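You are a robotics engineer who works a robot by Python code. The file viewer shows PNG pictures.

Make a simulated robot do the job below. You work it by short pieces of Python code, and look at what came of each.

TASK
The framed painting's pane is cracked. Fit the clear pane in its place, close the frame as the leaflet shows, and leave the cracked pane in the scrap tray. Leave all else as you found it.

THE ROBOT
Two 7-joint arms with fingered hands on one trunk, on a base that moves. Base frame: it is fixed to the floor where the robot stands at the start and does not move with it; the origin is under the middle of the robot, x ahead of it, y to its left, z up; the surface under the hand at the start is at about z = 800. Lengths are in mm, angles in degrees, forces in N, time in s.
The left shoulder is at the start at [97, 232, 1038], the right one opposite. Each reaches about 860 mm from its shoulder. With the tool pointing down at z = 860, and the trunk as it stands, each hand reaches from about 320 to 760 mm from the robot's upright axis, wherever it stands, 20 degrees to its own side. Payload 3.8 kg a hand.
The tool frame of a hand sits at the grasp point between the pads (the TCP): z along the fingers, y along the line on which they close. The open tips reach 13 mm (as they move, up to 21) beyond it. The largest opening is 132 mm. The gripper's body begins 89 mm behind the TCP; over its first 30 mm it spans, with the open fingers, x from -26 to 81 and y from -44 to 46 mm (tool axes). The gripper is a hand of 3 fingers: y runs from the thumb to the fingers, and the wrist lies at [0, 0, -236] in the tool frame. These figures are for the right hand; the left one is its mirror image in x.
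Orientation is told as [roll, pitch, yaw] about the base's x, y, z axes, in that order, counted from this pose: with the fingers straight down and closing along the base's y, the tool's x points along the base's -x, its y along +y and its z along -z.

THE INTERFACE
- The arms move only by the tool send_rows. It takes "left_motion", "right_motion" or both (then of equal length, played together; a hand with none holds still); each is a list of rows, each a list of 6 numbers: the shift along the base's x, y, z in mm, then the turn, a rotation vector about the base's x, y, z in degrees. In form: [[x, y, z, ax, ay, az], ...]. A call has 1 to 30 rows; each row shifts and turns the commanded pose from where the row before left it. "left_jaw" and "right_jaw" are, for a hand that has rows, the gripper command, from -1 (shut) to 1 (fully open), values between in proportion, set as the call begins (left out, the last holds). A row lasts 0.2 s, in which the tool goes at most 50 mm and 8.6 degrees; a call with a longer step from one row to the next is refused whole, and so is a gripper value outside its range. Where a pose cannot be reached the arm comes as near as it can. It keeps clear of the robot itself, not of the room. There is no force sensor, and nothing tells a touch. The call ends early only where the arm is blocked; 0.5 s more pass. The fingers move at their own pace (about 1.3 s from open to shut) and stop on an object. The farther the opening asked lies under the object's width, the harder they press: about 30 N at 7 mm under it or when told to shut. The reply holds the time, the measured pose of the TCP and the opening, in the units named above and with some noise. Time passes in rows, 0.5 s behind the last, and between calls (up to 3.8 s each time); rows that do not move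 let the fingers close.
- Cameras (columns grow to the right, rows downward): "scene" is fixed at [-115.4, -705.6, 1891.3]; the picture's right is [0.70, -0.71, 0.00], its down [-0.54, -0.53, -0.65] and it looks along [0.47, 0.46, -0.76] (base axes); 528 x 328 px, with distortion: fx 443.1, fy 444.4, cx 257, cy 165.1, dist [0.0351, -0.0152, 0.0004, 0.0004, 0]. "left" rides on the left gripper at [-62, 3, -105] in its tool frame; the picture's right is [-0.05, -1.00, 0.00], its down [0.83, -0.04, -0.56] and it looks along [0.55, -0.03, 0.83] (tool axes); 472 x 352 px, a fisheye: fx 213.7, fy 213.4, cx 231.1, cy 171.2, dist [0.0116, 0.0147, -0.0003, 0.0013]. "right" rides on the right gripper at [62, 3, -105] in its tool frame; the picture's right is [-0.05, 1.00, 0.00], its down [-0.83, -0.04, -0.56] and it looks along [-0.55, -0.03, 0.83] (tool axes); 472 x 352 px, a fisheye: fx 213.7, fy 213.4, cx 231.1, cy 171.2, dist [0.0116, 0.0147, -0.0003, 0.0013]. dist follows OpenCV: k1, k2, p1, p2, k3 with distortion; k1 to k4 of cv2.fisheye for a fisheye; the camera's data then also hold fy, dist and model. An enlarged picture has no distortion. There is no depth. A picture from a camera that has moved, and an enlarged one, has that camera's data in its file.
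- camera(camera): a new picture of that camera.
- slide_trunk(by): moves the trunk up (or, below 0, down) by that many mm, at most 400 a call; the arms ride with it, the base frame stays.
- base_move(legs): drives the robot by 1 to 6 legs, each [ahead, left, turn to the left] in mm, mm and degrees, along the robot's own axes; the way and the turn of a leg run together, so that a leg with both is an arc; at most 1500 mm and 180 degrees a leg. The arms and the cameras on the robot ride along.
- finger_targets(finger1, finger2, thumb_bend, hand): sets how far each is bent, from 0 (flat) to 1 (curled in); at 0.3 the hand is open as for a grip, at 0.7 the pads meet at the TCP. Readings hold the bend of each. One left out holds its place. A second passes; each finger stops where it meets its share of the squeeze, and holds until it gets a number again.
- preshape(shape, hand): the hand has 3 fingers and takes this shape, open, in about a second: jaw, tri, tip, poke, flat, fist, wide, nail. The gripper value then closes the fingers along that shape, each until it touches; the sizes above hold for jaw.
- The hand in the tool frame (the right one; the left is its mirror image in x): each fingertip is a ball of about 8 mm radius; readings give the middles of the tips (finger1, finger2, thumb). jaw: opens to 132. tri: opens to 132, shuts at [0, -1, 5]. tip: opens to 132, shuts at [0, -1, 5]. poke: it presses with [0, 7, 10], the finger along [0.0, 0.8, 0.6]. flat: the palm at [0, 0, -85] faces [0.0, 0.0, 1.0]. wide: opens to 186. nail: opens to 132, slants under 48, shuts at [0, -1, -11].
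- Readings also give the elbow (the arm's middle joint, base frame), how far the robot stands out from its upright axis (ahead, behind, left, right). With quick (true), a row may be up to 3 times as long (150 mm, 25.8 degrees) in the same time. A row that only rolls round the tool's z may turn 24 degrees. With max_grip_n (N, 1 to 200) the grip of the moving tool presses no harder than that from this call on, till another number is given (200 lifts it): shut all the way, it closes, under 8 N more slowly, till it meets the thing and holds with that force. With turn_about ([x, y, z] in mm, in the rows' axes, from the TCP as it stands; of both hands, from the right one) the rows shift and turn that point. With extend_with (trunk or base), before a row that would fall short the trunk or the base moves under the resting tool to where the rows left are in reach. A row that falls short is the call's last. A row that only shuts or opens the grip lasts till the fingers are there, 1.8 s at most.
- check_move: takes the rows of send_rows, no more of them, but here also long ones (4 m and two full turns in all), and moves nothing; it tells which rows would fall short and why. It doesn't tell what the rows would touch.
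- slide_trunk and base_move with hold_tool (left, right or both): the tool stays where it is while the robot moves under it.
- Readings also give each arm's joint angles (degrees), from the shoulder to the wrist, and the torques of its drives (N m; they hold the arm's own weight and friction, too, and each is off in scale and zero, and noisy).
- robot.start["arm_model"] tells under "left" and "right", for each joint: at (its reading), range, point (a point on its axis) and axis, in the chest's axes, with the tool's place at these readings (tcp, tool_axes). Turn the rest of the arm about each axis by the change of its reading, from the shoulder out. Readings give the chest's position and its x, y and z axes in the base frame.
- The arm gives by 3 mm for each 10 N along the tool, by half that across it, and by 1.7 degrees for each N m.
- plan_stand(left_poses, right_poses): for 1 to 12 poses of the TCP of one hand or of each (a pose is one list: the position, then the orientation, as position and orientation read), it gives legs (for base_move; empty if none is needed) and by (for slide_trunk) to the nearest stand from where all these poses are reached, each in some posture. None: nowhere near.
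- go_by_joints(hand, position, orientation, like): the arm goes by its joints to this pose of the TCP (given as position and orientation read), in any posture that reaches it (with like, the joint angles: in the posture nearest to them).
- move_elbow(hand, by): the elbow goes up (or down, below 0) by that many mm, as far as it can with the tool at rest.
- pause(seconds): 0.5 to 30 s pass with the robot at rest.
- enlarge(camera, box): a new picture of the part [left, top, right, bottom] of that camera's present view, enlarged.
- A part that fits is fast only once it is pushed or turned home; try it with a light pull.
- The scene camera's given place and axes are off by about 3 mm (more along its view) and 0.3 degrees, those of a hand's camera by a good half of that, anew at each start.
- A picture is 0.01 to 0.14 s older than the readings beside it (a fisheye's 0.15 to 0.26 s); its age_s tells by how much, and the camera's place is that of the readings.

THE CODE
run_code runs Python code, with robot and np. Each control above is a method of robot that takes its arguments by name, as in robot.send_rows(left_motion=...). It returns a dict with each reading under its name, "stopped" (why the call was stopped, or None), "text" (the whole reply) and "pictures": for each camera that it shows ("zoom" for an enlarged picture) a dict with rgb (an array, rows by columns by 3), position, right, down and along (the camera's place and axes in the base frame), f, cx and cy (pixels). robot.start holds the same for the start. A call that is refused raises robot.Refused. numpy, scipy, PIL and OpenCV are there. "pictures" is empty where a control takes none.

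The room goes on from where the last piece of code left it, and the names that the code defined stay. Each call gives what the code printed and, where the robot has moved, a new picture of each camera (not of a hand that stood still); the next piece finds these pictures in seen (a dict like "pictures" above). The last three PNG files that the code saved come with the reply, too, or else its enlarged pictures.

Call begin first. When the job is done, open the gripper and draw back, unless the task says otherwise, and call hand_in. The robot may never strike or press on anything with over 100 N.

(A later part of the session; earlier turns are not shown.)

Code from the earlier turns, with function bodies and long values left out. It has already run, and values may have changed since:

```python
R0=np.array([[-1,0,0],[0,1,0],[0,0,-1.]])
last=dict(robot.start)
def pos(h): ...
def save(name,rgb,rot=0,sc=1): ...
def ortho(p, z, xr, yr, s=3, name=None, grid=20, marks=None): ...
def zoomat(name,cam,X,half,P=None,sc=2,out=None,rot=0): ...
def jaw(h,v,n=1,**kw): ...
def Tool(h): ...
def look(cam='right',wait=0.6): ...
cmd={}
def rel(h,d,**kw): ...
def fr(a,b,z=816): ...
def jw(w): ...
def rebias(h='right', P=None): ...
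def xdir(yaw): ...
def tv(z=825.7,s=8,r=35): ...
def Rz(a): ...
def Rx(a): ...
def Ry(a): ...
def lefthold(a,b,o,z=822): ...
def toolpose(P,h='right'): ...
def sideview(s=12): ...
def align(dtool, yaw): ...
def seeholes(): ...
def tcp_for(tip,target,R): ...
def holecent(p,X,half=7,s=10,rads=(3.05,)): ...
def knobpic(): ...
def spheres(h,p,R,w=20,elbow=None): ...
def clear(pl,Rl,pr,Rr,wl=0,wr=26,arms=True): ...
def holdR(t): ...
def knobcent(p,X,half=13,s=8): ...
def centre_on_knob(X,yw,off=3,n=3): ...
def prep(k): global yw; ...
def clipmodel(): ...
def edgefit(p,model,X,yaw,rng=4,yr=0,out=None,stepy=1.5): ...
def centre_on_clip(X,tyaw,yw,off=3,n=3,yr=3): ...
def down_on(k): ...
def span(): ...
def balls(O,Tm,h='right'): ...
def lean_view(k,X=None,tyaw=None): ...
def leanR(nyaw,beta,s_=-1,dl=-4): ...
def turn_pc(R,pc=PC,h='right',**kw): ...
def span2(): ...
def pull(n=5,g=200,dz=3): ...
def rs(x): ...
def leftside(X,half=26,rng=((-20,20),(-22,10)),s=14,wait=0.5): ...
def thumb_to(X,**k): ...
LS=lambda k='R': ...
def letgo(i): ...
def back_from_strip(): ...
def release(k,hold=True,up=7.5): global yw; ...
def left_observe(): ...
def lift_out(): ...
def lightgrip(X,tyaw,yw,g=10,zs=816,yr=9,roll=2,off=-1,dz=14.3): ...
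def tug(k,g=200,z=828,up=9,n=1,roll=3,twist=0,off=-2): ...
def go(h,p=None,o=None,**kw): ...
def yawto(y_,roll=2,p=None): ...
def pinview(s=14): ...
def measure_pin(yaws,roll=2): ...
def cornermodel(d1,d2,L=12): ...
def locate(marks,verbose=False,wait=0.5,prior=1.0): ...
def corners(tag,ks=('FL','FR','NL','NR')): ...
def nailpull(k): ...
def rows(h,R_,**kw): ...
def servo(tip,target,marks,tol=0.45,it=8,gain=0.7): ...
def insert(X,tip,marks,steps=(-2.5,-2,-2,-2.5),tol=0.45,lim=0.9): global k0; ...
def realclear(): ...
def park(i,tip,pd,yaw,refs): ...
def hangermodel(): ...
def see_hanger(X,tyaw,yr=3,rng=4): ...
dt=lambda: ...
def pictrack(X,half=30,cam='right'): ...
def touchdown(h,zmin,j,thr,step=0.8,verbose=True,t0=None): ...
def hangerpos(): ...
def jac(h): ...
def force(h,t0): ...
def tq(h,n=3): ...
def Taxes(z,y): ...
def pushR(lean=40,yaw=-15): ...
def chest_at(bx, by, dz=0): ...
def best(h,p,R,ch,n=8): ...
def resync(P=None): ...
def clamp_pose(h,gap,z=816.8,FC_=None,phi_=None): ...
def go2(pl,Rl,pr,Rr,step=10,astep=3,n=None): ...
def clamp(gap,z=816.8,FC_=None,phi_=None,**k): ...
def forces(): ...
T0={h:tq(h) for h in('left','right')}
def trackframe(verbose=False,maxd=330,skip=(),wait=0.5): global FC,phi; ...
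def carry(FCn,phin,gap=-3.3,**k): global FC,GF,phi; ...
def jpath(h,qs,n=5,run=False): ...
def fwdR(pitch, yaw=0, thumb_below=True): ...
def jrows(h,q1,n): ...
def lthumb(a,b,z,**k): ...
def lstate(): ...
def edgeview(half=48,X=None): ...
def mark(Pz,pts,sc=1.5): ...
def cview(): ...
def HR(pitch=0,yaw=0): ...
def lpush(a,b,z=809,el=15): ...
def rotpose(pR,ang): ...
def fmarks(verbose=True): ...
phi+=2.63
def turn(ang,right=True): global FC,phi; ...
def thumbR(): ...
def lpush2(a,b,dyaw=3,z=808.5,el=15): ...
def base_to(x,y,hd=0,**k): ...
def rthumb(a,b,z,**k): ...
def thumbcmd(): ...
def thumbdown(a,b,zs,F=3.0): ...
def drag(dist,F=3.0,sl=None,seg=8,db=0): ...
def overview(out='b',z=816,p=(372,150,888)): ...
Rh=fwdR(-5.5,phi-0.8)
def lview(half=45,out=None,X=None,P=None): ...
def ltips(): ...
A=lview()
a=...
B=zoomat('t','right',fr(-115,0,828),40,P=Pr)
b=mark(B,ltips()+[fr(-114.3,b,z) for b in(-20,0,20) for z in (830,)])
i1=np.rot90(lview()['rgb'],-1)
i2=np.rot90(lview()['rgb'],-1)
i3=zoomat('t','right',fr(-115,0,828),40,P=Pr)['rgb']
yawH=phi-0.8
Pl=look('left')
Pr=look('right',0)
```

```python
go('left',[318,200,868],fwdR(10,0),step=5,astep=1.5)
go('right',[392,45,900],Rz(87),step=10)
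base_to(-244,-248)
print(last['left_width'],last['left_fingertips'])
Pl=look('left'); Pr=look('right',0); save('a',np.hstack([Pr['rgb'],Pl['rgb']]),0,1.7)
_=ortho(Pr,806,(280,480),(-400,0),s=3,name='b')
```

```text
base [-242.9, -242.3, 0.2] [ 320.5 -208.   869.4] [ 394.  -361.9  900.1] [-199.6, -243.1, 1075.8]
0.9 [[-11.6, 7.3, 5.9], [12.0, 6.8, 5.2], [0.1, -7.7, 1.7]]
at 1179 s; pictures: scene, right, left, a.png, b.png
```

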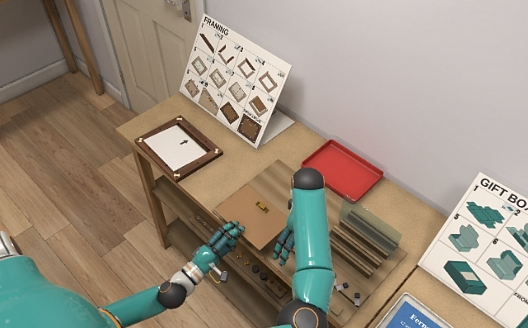

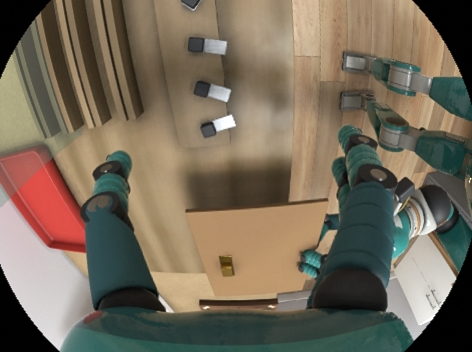

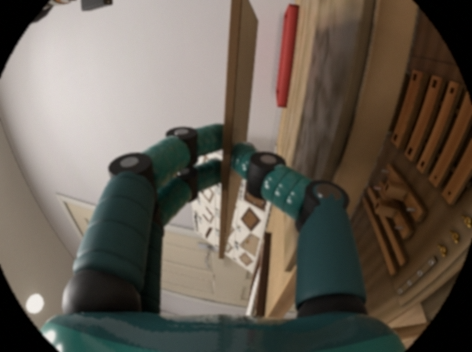

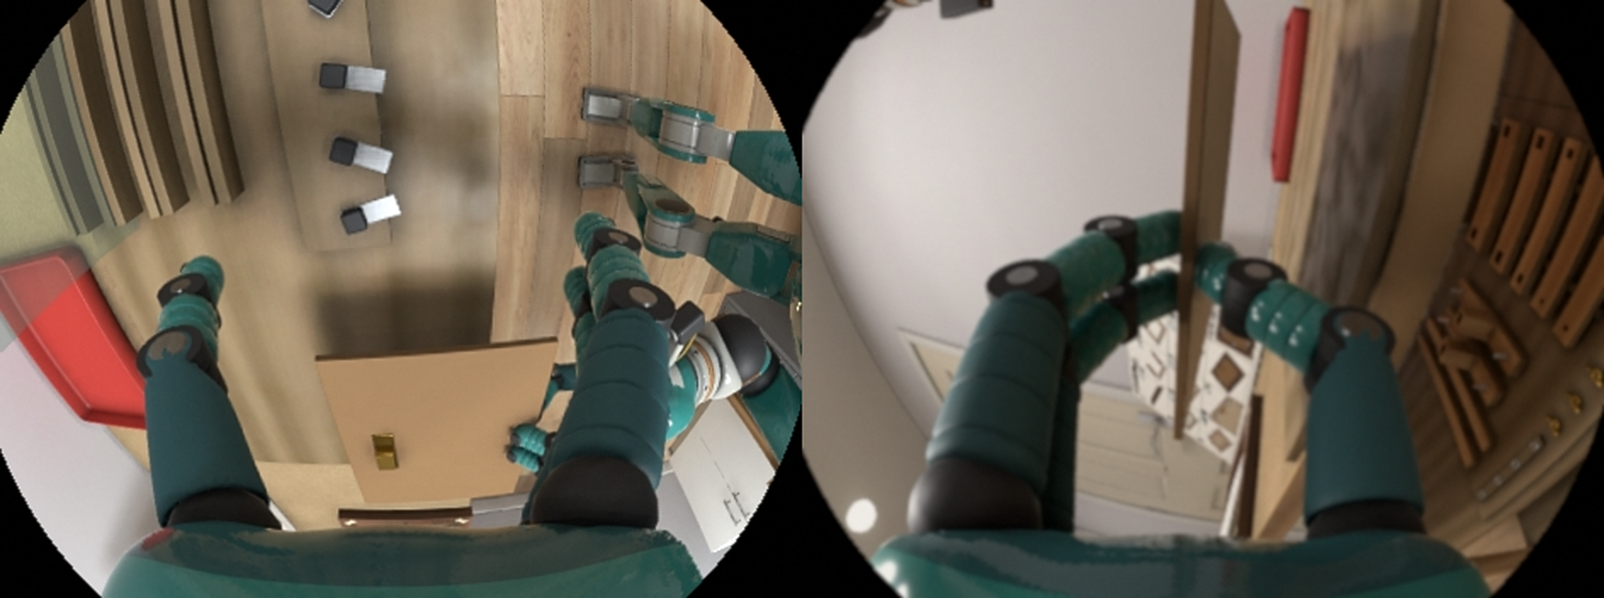

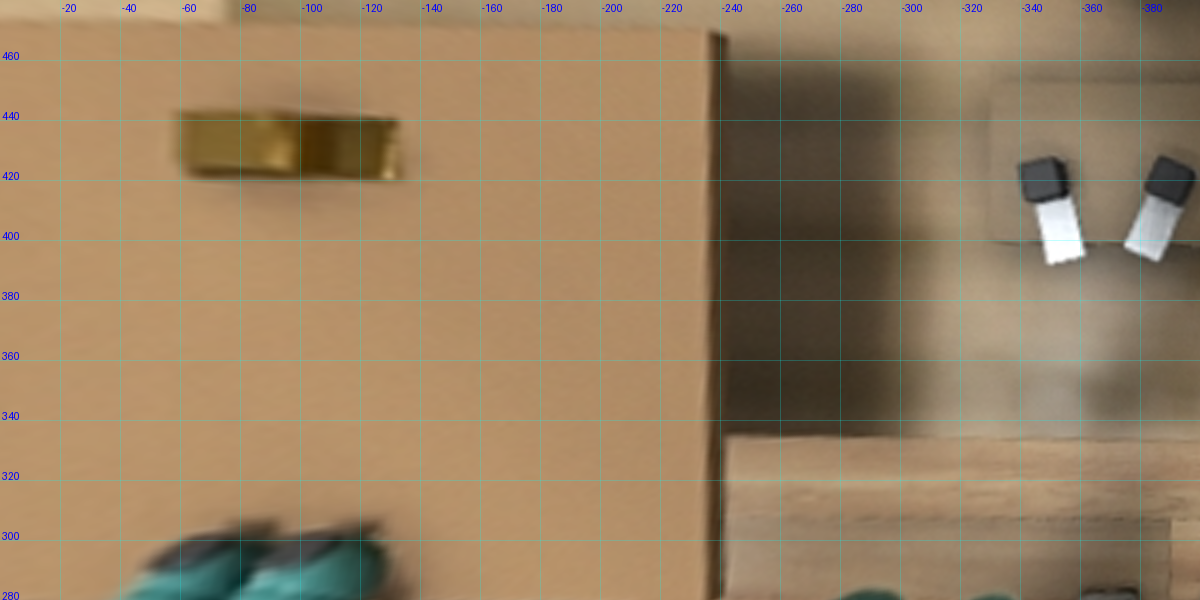

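```python
go('right',[392,-345,885],Rz(87),step=10)
go('left',[304,-226,835],fwdR(8,0),step=6,astep=1.5)
Pr=look(); i0=zoomat('t','right',[370,-316,825],70,P=Pr)['rgb']
go('left',[304,-226,815],fwdR(8,0),step=3); T0['left']=tq('left',2)
go('left',[304,-226,809],fwdR(5,0),step=1,astep=0.5); tq('left',1); print(force('left',T0['left']),pos('left'))
Pr=look(); i1=zoomat('t','right',[370,-316,810],70,P=Pr)['rgb']; i2=np.rot90(lview(70)['rgb'],-1)
save('a',np.hstack([i0,i1,i2]),0,1.1)
```

```text
[ 0.29 -1.35 -3.76] [ 303.2 -227.5  808. ]
at 1189 s; pictures: scene, right, left, a.png
```

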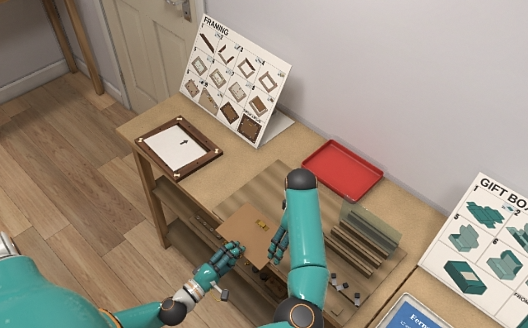

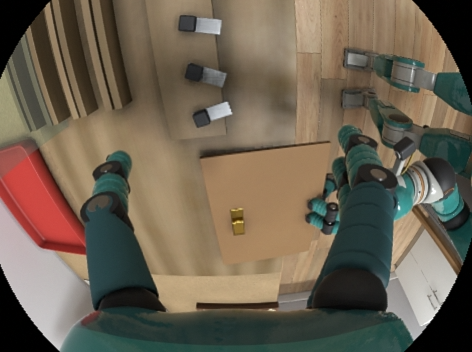

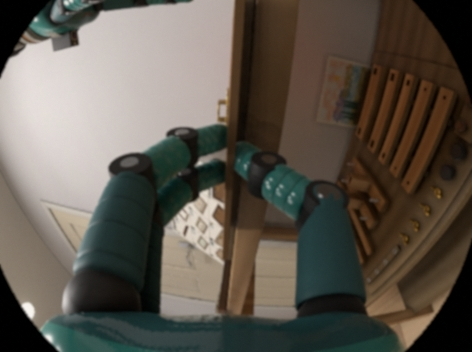

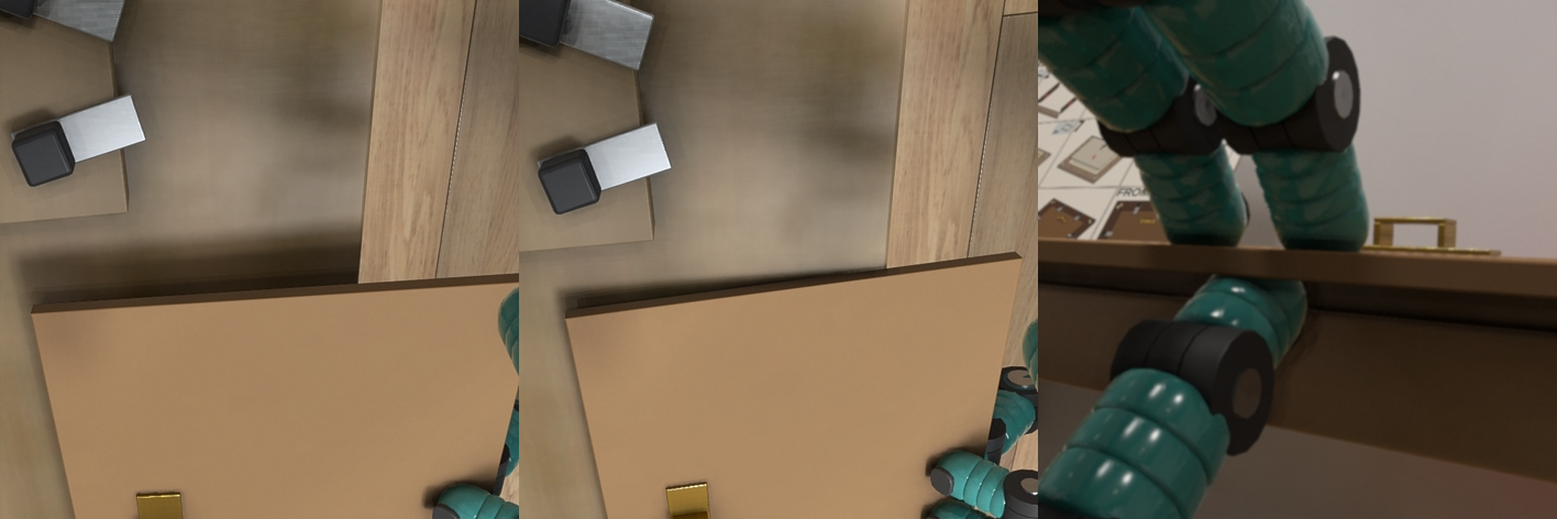

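```python
go('left',[304,-226,811.2],fwdR(2,0),step=1,astep=0.5); tq('left',1); print(force('left',T0['left']),pos('left'))
Pr=look(); i0=zoomat('t','right',[370,-316,810],70,P=Pr)['rgb']
jaw('left',jw(16),n=4); tq('left',1); print(last['left_width'],last['left_fingertips'])
Pr=look(); i1=zoomat('t','right',[370,-316,810],70,P=Pr)['rgb']; A=lview(45); i2=np.rot90(mark(A,ltips()+[[299,y,z] for y in(-246,-226,-206) for z in(806,810,814)],1),-1)
save('a',np.hstack([i0,i1,i2]),0,1.1)
```

```text
[-0.09 -1.18 -2.42] [ 303.8 -224.9  810.1]
17.3 [[-11.6, 15.7, 4.8], [12.0, 16.2, 4.8], [-0.1, -17.4, 3.9]]
at 1195 s; pictures: scene, left, a.png
```

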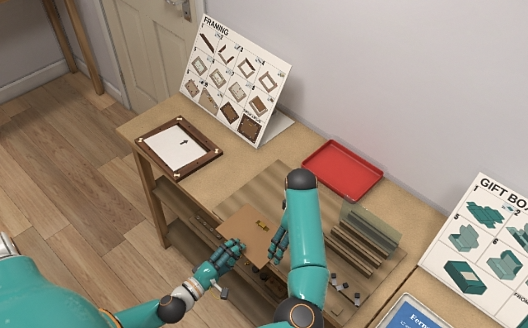

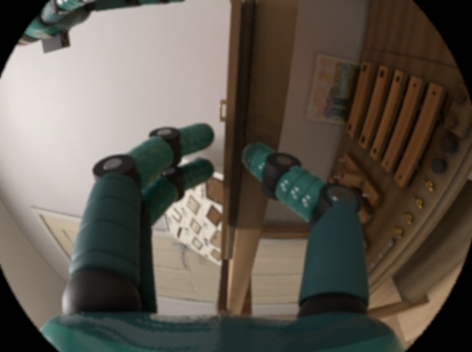

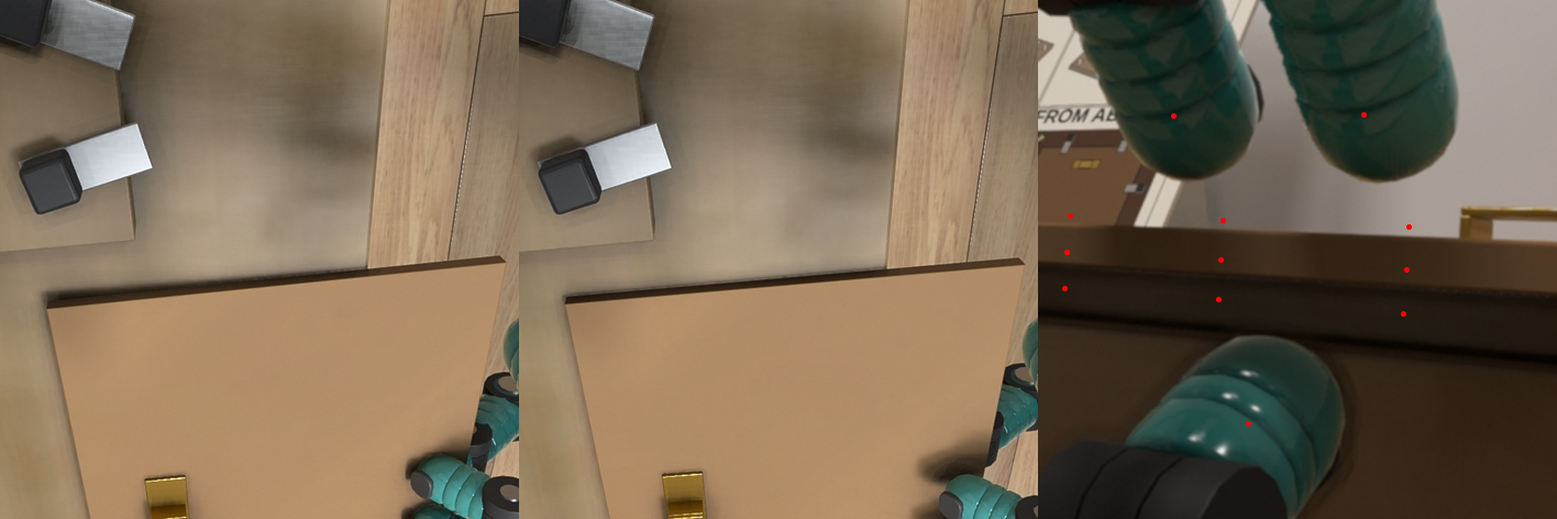

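```python
go('left',[255,-226,812],fwdR(2,0),step=6); go('left',[235,-180,800],fwdR(2,0),step=15)
go('right',[392,-345,900],Rz(87),step=10)
Pr=look(); _=ortho(Pr,812,(280,460),(-340,-100),s=3,name='a')
base_to(-244,168)
rebias('right'); P=overview(); trackframe(); print(last['left_joint angles'],realclear())
```

```text
base [-241.4, 168.7, 0.4] [232.1 233.1 798.6] [389.7  65.5 898.6] [-203.4, 170.2, 1074.3]
frame [428.94 196.78] -3.63 n 9 res [1.4 1.3 1.5 2.  1.5 0.7 1.1 1.2 1.2]
[10.8, 0.6, -33.4, 117.3, 97.3, 34.7, -111.6] (92, 10, 10)
at 1208 s; pictures: scene, right, left, a.png, b.png
```

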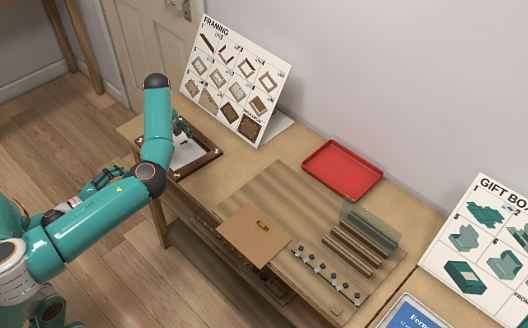

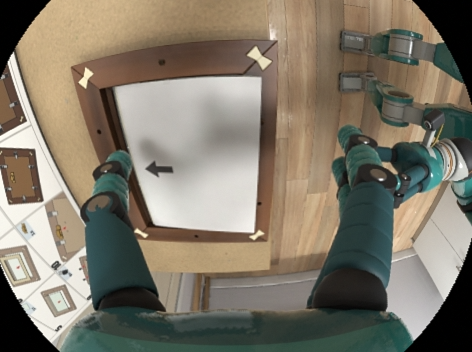

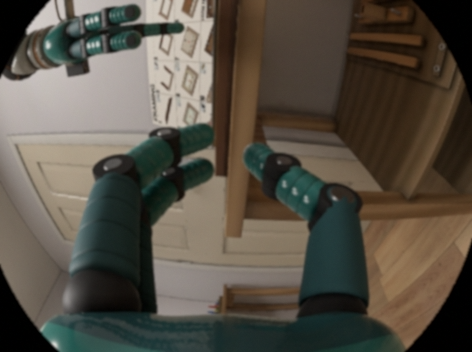

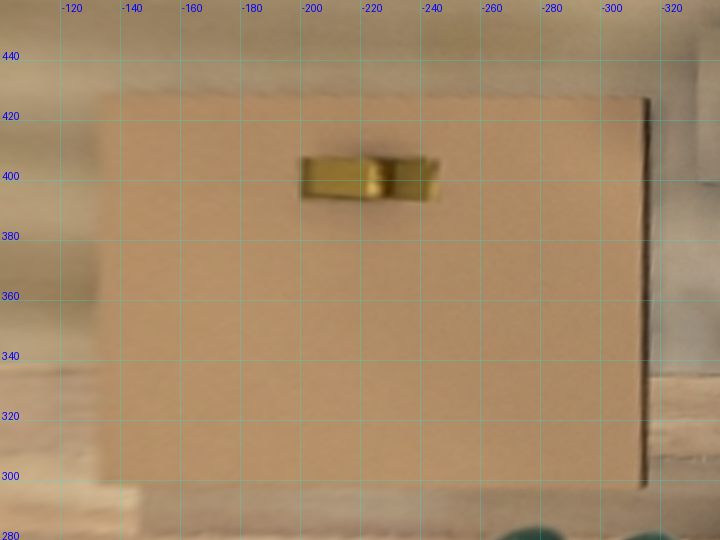

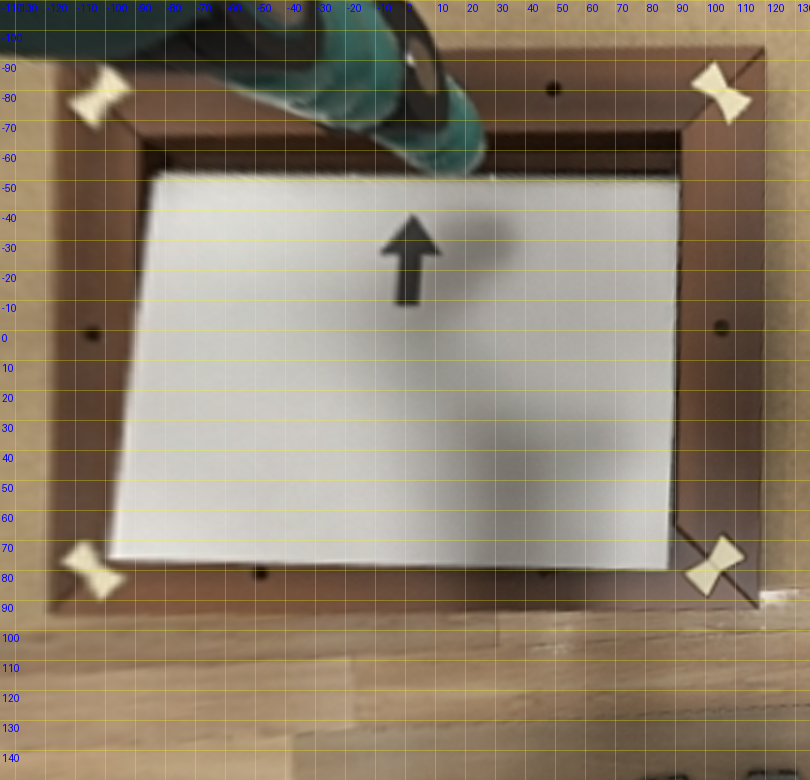

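```python
Rd=Rz(phi+90)@Rx(4); SL=0.1
z=thumbdown(10,0,813.5,F=2.6)
drag(43,seg=9,F=2.6)
rel('right',[0,0,5],n=4); rel('right',[0,0,25],step=10)
P=overview(); trackframe()
go('right',[395,45,885],Rz(87),step=25); Pr=look(); _=zoomat('a','right',fr(-70,-88,820),50,P=Pr,out='a',sc=1.7)
```

```text
823.0 [-0.2 -0.2 -0.7]; 821.8 [-0.3 -0.2 -1.3]; 821.1 [-0.2  0.3 -2.2]; 
[-1.5 -0.2 -2.7]; [-1.1 -0.2 -0.8]; [-1.4 -0.4 -1.6]; [-1.4 -0.  -2.5]; [-1.6 -0.5 -1.7]; [-33.    -0.   824.44]
frame [428.61 196.96] -3.62 n 6 res [1.3 1.4 1.4 0.7 0.6 1.9]
at 1233 s; pictures: scene, right, b.png, a.png
```

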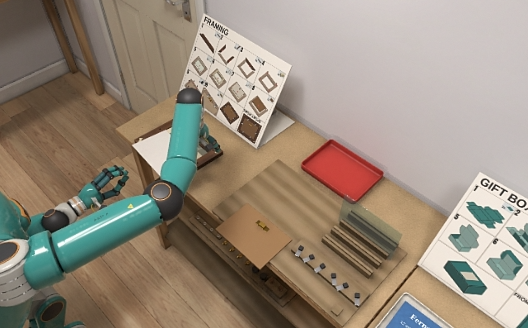

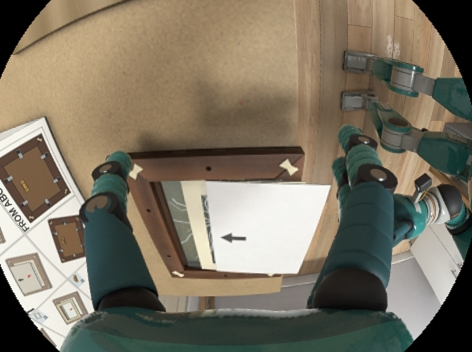

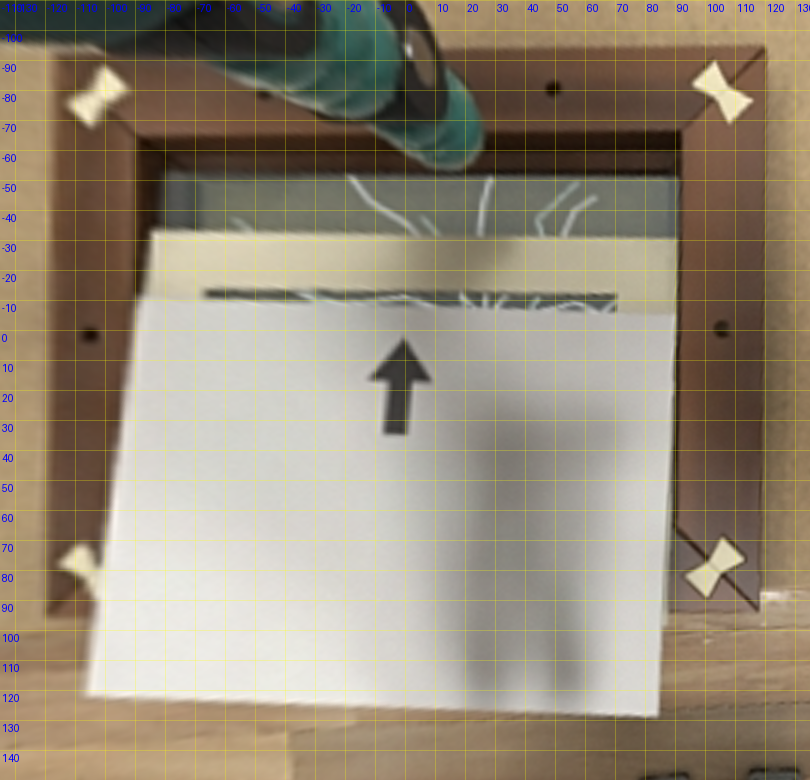

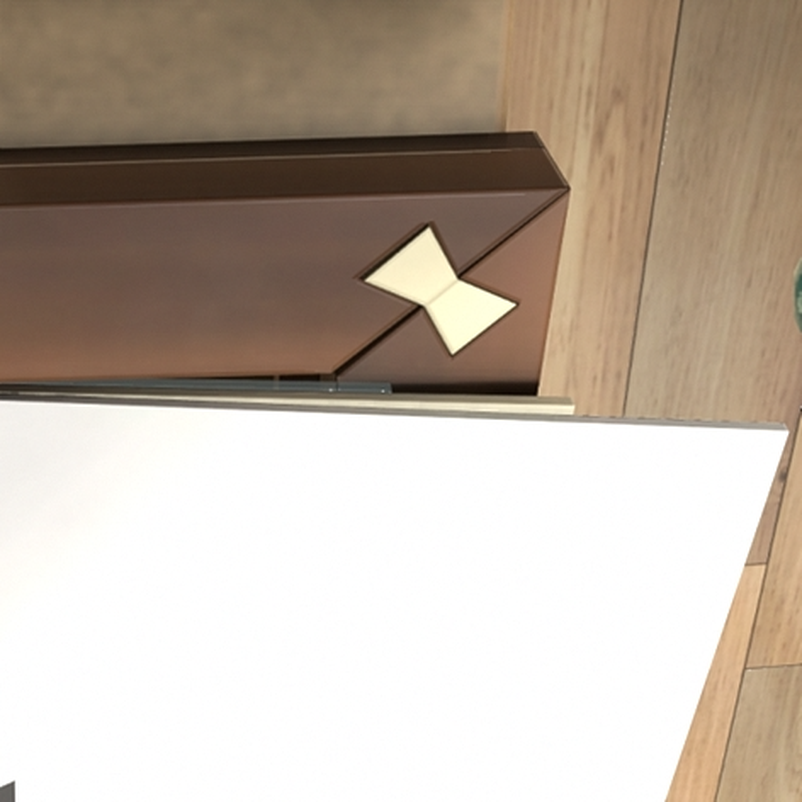

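```python
def front_check(E,yaw,elev,zs,gap=20):
    # E: middle of the sheet's near edge (mid thickness)
    R=fwdR(elev,yaw); zt=(R@R0)[:,2]; yb=Rz(yaw)@np.array([0,1.,0])
    jaw('left',jw(15),n=2)
    go('left',E-zt*45,R,step=15,astep=2.5); go('left',E-zt*gap,R,step=6)
    A=lview(); a=mark(A,ltips()+[np.r_[(E+yb*b)[:2],z] for b in(-20,0,20) for z in zs])
    Pr=look('right',0); B=zoomat('t','right',E,40,P=Pr); b=mark(B,ltips()+[E+yb*b for b in(-20,0,20)])
    save('a',np.hstack([np.rot90(a,-1),b])); print(last['left_joint angles'])
E=fr(-120.8,3,826.3); yawH=phi-2.1
front_check(E,yawH,-5.7,(824,828))
```

```text
[24.8, 2.0, -30.1, 119.7, 132.2, 44.0, -139.9]
at 1238 s; pictures: scene, left, a.png
```

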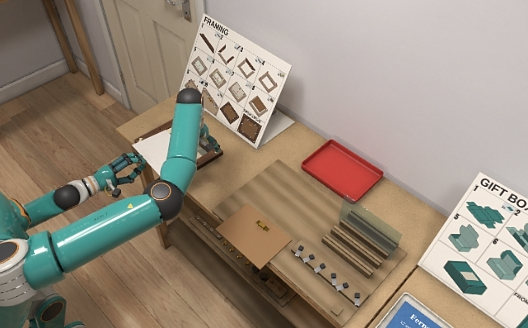

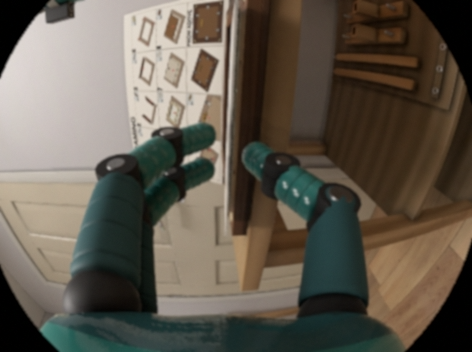

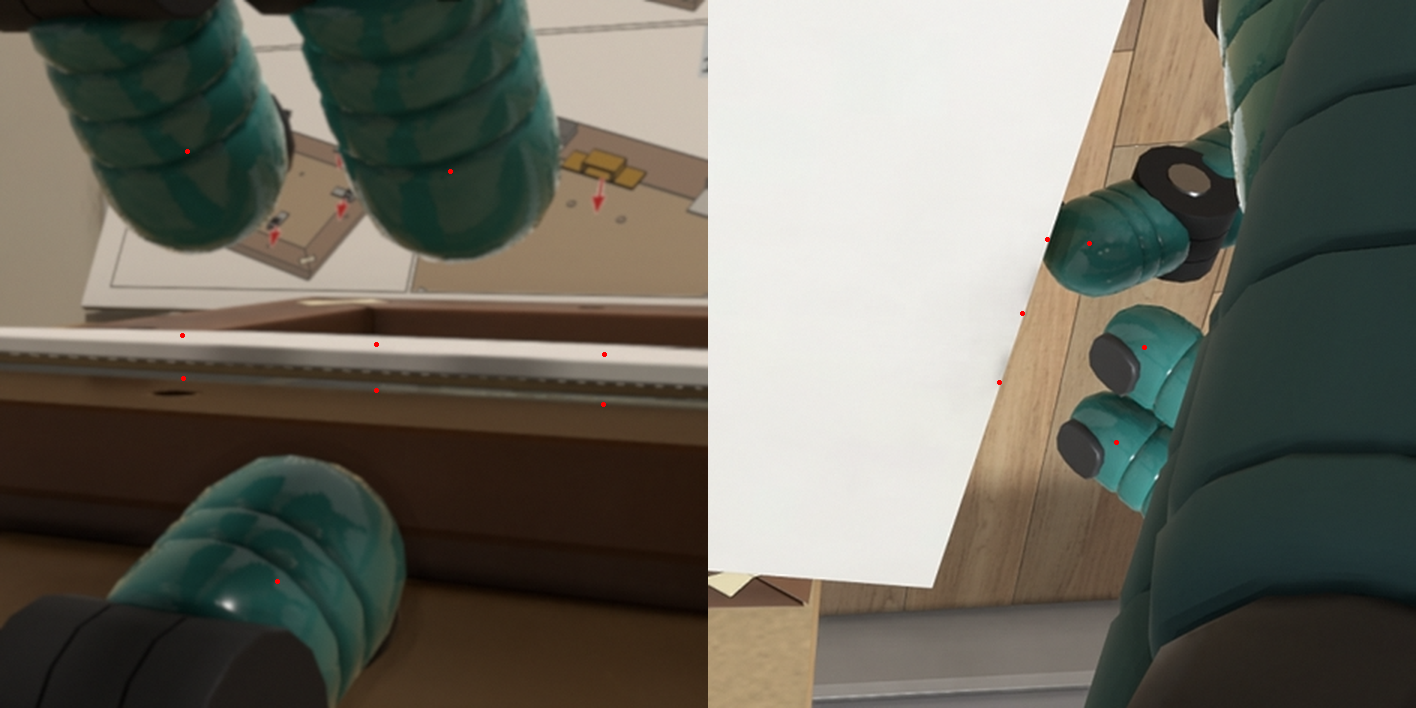

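```python
def pinch(E,yaw,elev,depth=8,F=30):
    R=fwdR(elev,yaw); zt=(R@R0)[:,2]; T0['left']=tq('left',1)
    go('left',E-zt*4,R,step=4); go('left',E+zt*depth,R,step=2.5); tq('left',1); f=force('left',T0['left']); print('before',f)
    assert np.linalg.norm(f)<3
    jaw('left',-1,n=5,max_grip_n=F); tq('left',1); print(last['left_width'],last['left_fingertips'],force('left',T0['left']))
def both(out='a'):
    Pl=look('left'); Pr=look('right',0); save(out,np.hstack([Pr['rgb'],Pl['rgb']]),0,1.7); return Pl,Pr
E=fr(-120.8,3,826.7); pinch(E,yawH,-5.7)
go('left',cmd['left'][0]+[0,0,4],fwdR(0,yawH),step=1,astep=1.5)
go('left',cmd['left'][0]+[0,0,10],fwdR(6,yawH),step=2,astep=1.5)
print(last['left_width'],last['left_fingertips'])
Pl,Pr=both(); _=zoomat('b','right',fr(-50,-80,830),75,P=Pr,out='b',sc=1.7)
```

```text
before [ 1.16 -0.01  0.04]
0.0 [[-12.4, 4.8, 5.3], [12.2, 4.9, 4.9], [-0.1, -6.9, 3.3]] [ 2.36 -0.18 -0.55]
0.0 [[-12.4, 4.8, 5.3], [12.2, 4.9, 4.9], [-0.1, -6.9, 3.3]]
at 1247 s; pictures: scene, left, a.png, b.png
```

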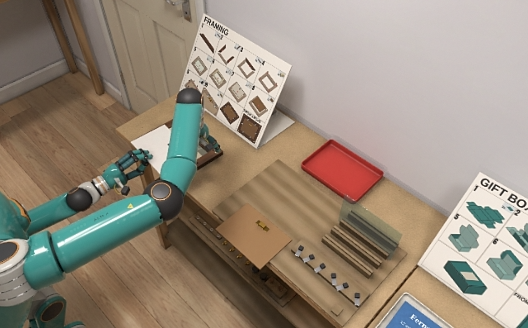

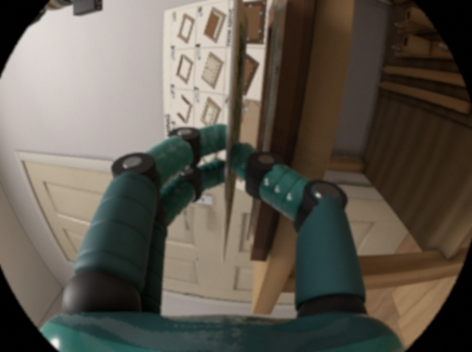

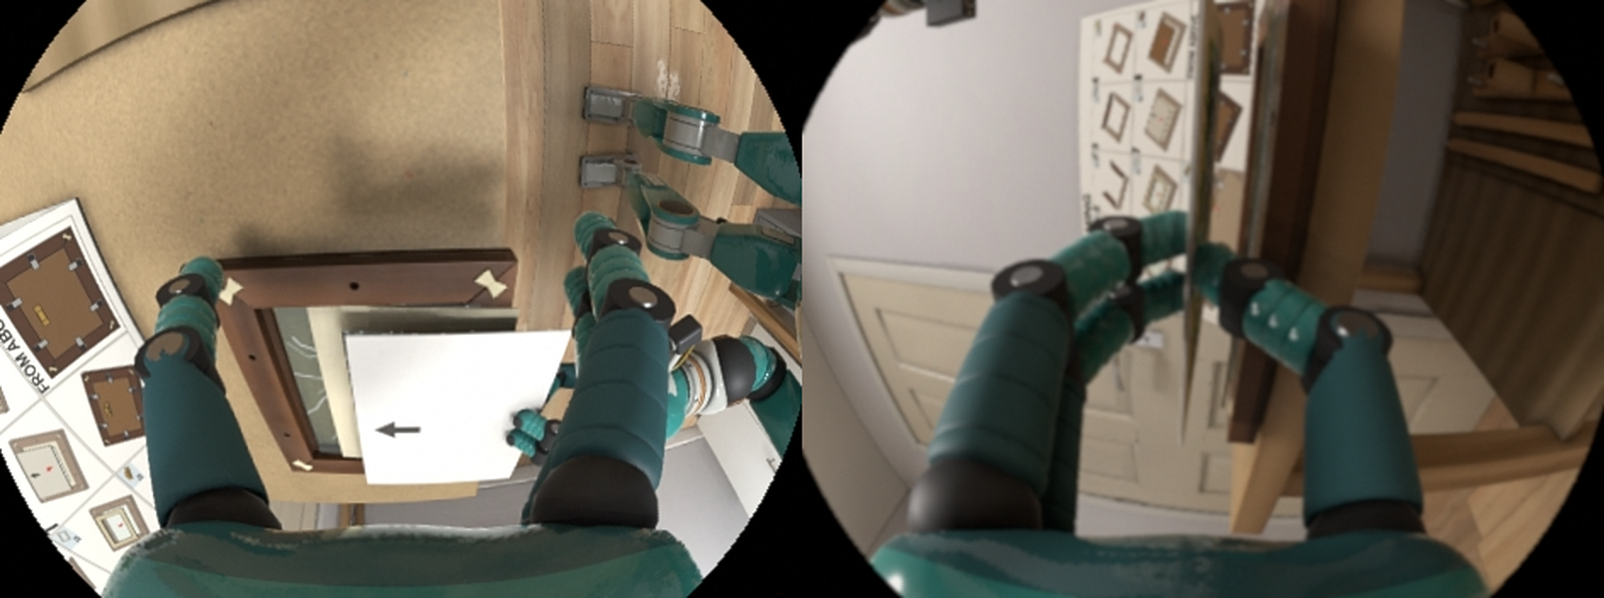

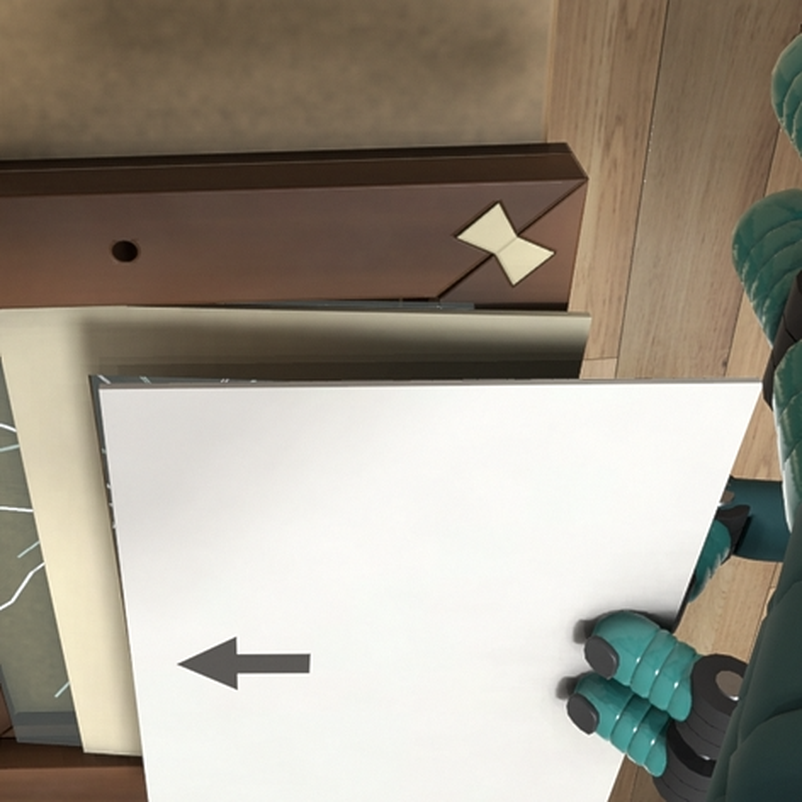

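```python
go('left',[312,205,855],fwdR(5,0),step=5,astep=1.5)
go('right',[392,45,900],Rz(87),step=10)
base_to(-244,-62)
go('right',[392,-160,885],Rz(87),step=10)
Rpk=Rx(-3.4)@fwdR(3.5,0)
go('left',[311,-33,828],Rpk,step=6,astep=1.5)
Pr=look(); i0=zoomat('t','right',[370,-120,820],70,P=Pr)['rgb']
go('left',[311,-33,813],Rpk,step=3); T0['left']=tq('left',2)
go('left',[311,-33,807.8],Rpk,step=1); tq('left',1); print(force('left',T0['left']),pos('left'))
Pr=look(); i1=zoomat('t','right',[370,-120,810],70,P=Pr)['rgb']; i2=np.rot90(lview(90)['rgb'],-1)
save('a',np.hstack([i0,i1,i2]),0,1.1)
```

```text
base [-247.5, -64.4, 0.1] [309.3 -31.8 855.3] [ 389.  -189.5  898.9] [-203.6, -63.2, 1075.2]
[ 1.22  0.43 -0.66] [311.1 -31.8 807. ]
at 1262 s; pictures: scene, right, left, a.png
```

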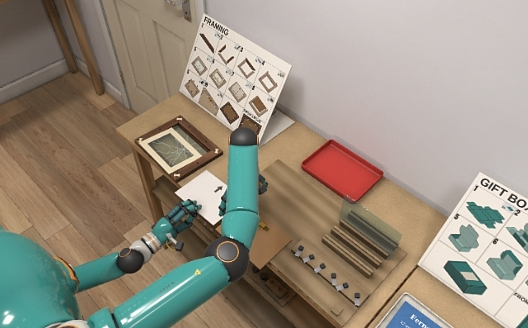

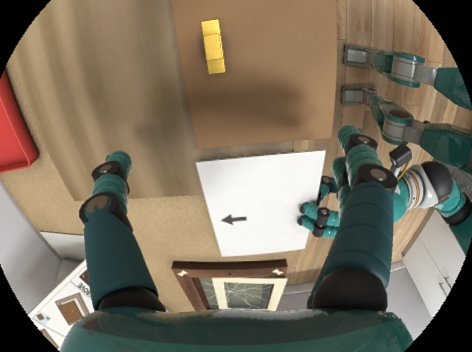

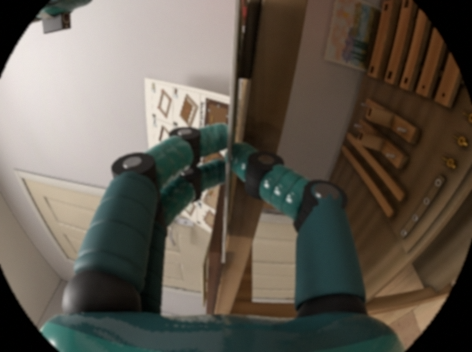

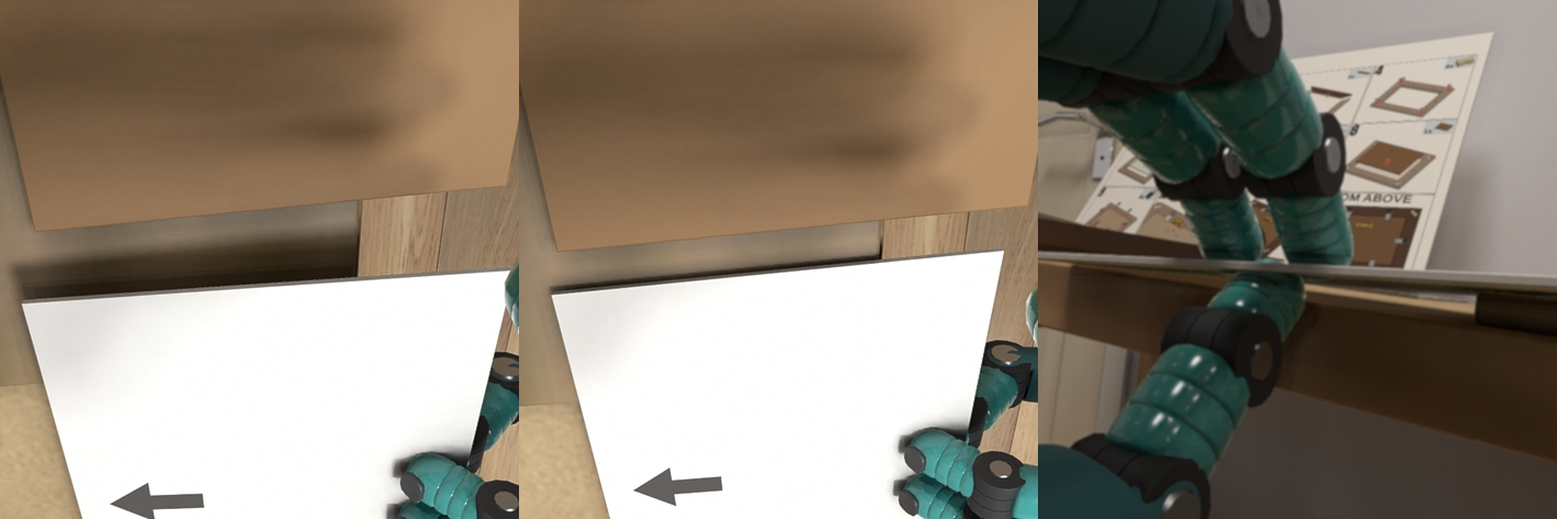

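```python
jaw('left',jw(16),n=4); tq('left',1)
A=lview(45); i2=np.rot90(mark(A,ltips()+[[303,y,z] for y in(-53,-33,-13) for z in(804,808)],1),-1)
go('left',[262,-33,806],Rpk,step=5); go('left',[235,0,800],fwdR(2,0),step=15)
go('right',[392,-150,900],Rz(87),step=10)
Pr=look(); o=ortho(Pr,807,(280,460),(-160,100),s=2.6,name='a'); save('c',i2)
base_to(-244,168)
rebias('right'); P=overview(); trackframe(); print(last['left_joint angles'],realclear())
```

```text
base [-241.9, 168.6, 0.1] [239.4 231.8 799.5] [395.7  82.8 899.3] [-200.8, 167.8, 1075.5]
frame [429.46 197.08] -3.66 n 6 res [1.2 1.5 1.2 0.7 0.6 1.9]
[10.9, -0.4, -31.7, 117.1, 98.6, 32.7, -112.8] (87, 10, 10)
at 1277 s; pictures: scene, right, left, a.png, c.png, b.png
```

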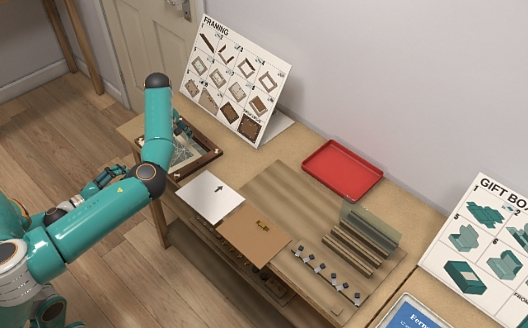

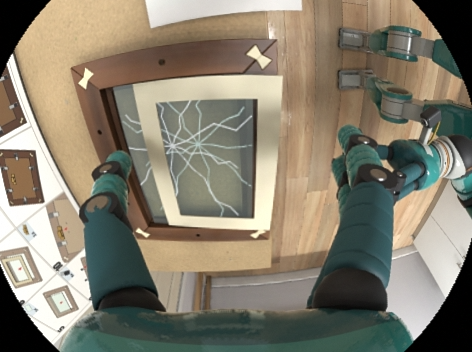

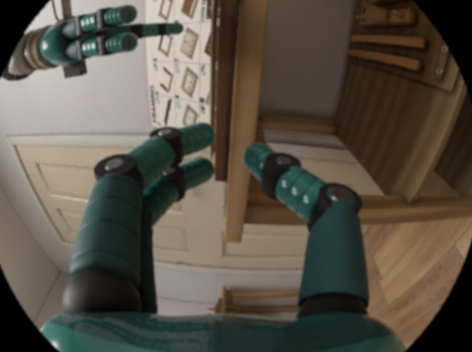

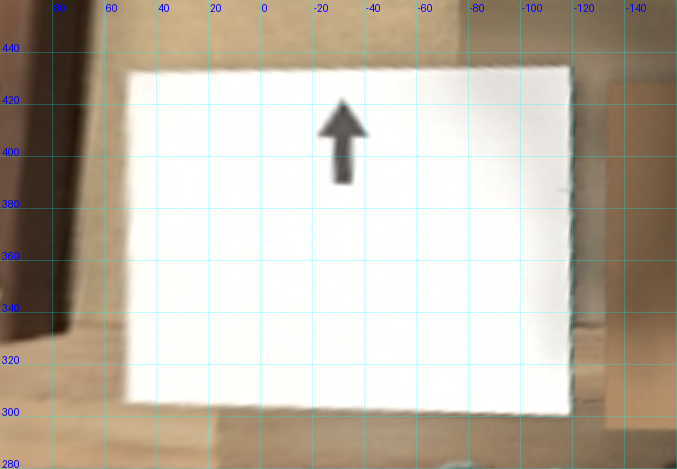

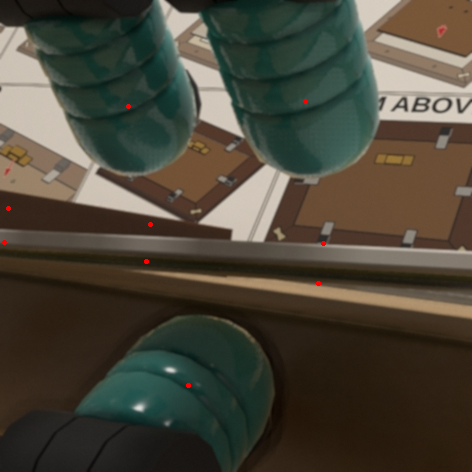

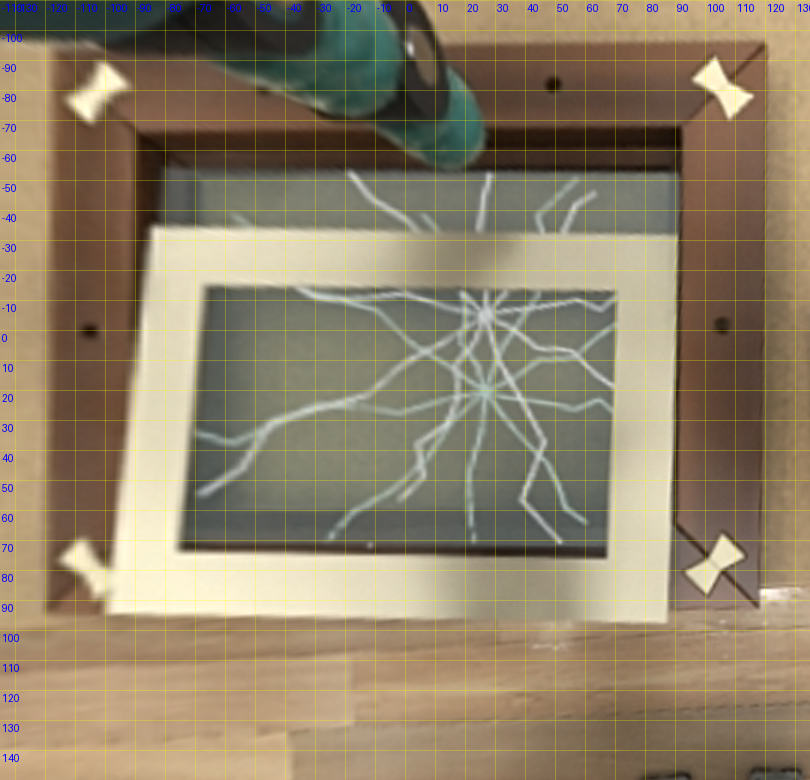

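```python
Rd=Rz(phi+90)@Rx(4); SL=0.1
z=thumbdown(24,0,810.0,F=2.4)
drag(24,seg=8,F=2.4)
rel('right',[0,0,5],n=4); rel('right',[0,0,30],step=10)
P=overview(); trackframe()
go('right',[395,45,885],Rz(87),step=25); Pr=look(); _=zoomat('a','right',fr(-70,-88,820),50,P=Pr,out='a',sc=1.7)
```

```text
819.5 [-0.2  0.  -0.9]; 818.3 [-0.9 -0.6 -2. ]; 
[-1.5 -0.4 -1.6]; [-1.2 -0.2 -0.5]; [-0.4  0.3 -1.1]; [  0.     0.   819.73]
frame [429.12 196.35] -3.64 n 6 res [1.3 1.1 1.  0.9 0.6 1.7]
at 1297 s; pictures: scene, right, b.png, a.png
```

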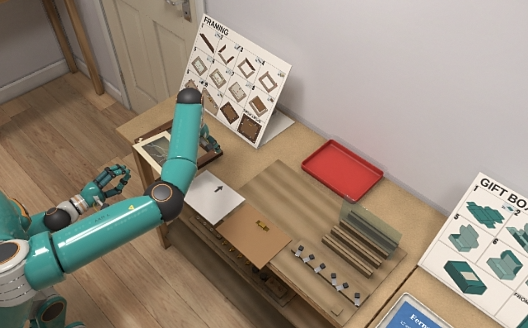

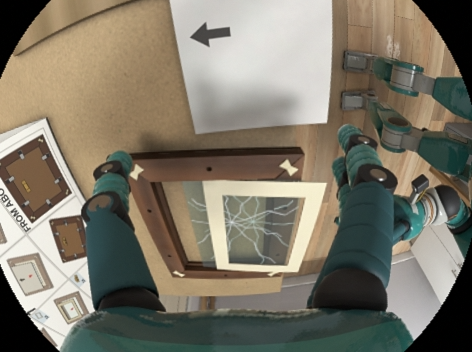

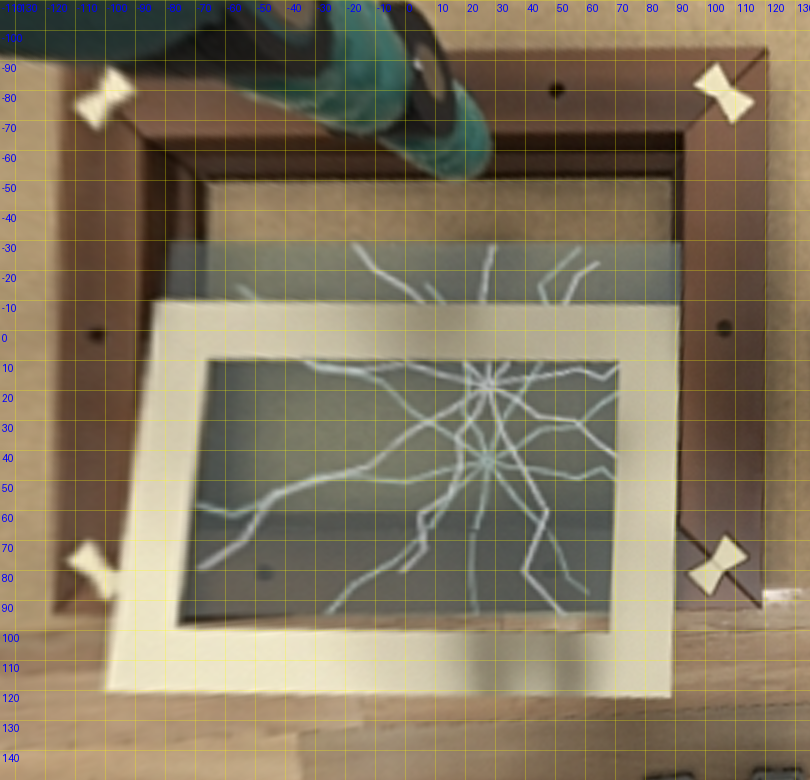

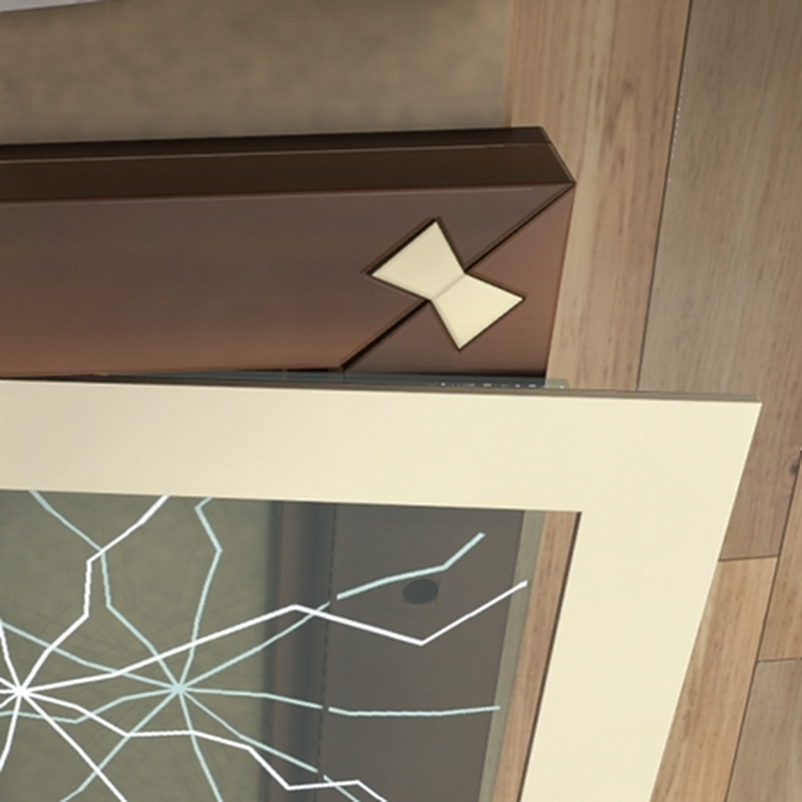

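```python
E=fr(-117.6,1,825.2); yawH=phi-0.6
front_check(E,yawH,-6.8,(824,828))
```

```text
[24.4, -1.3, -29.2, 119.1, 131.0, 44.9, -141.8]
at 1301 s; pictures: scene, left, a.png
```

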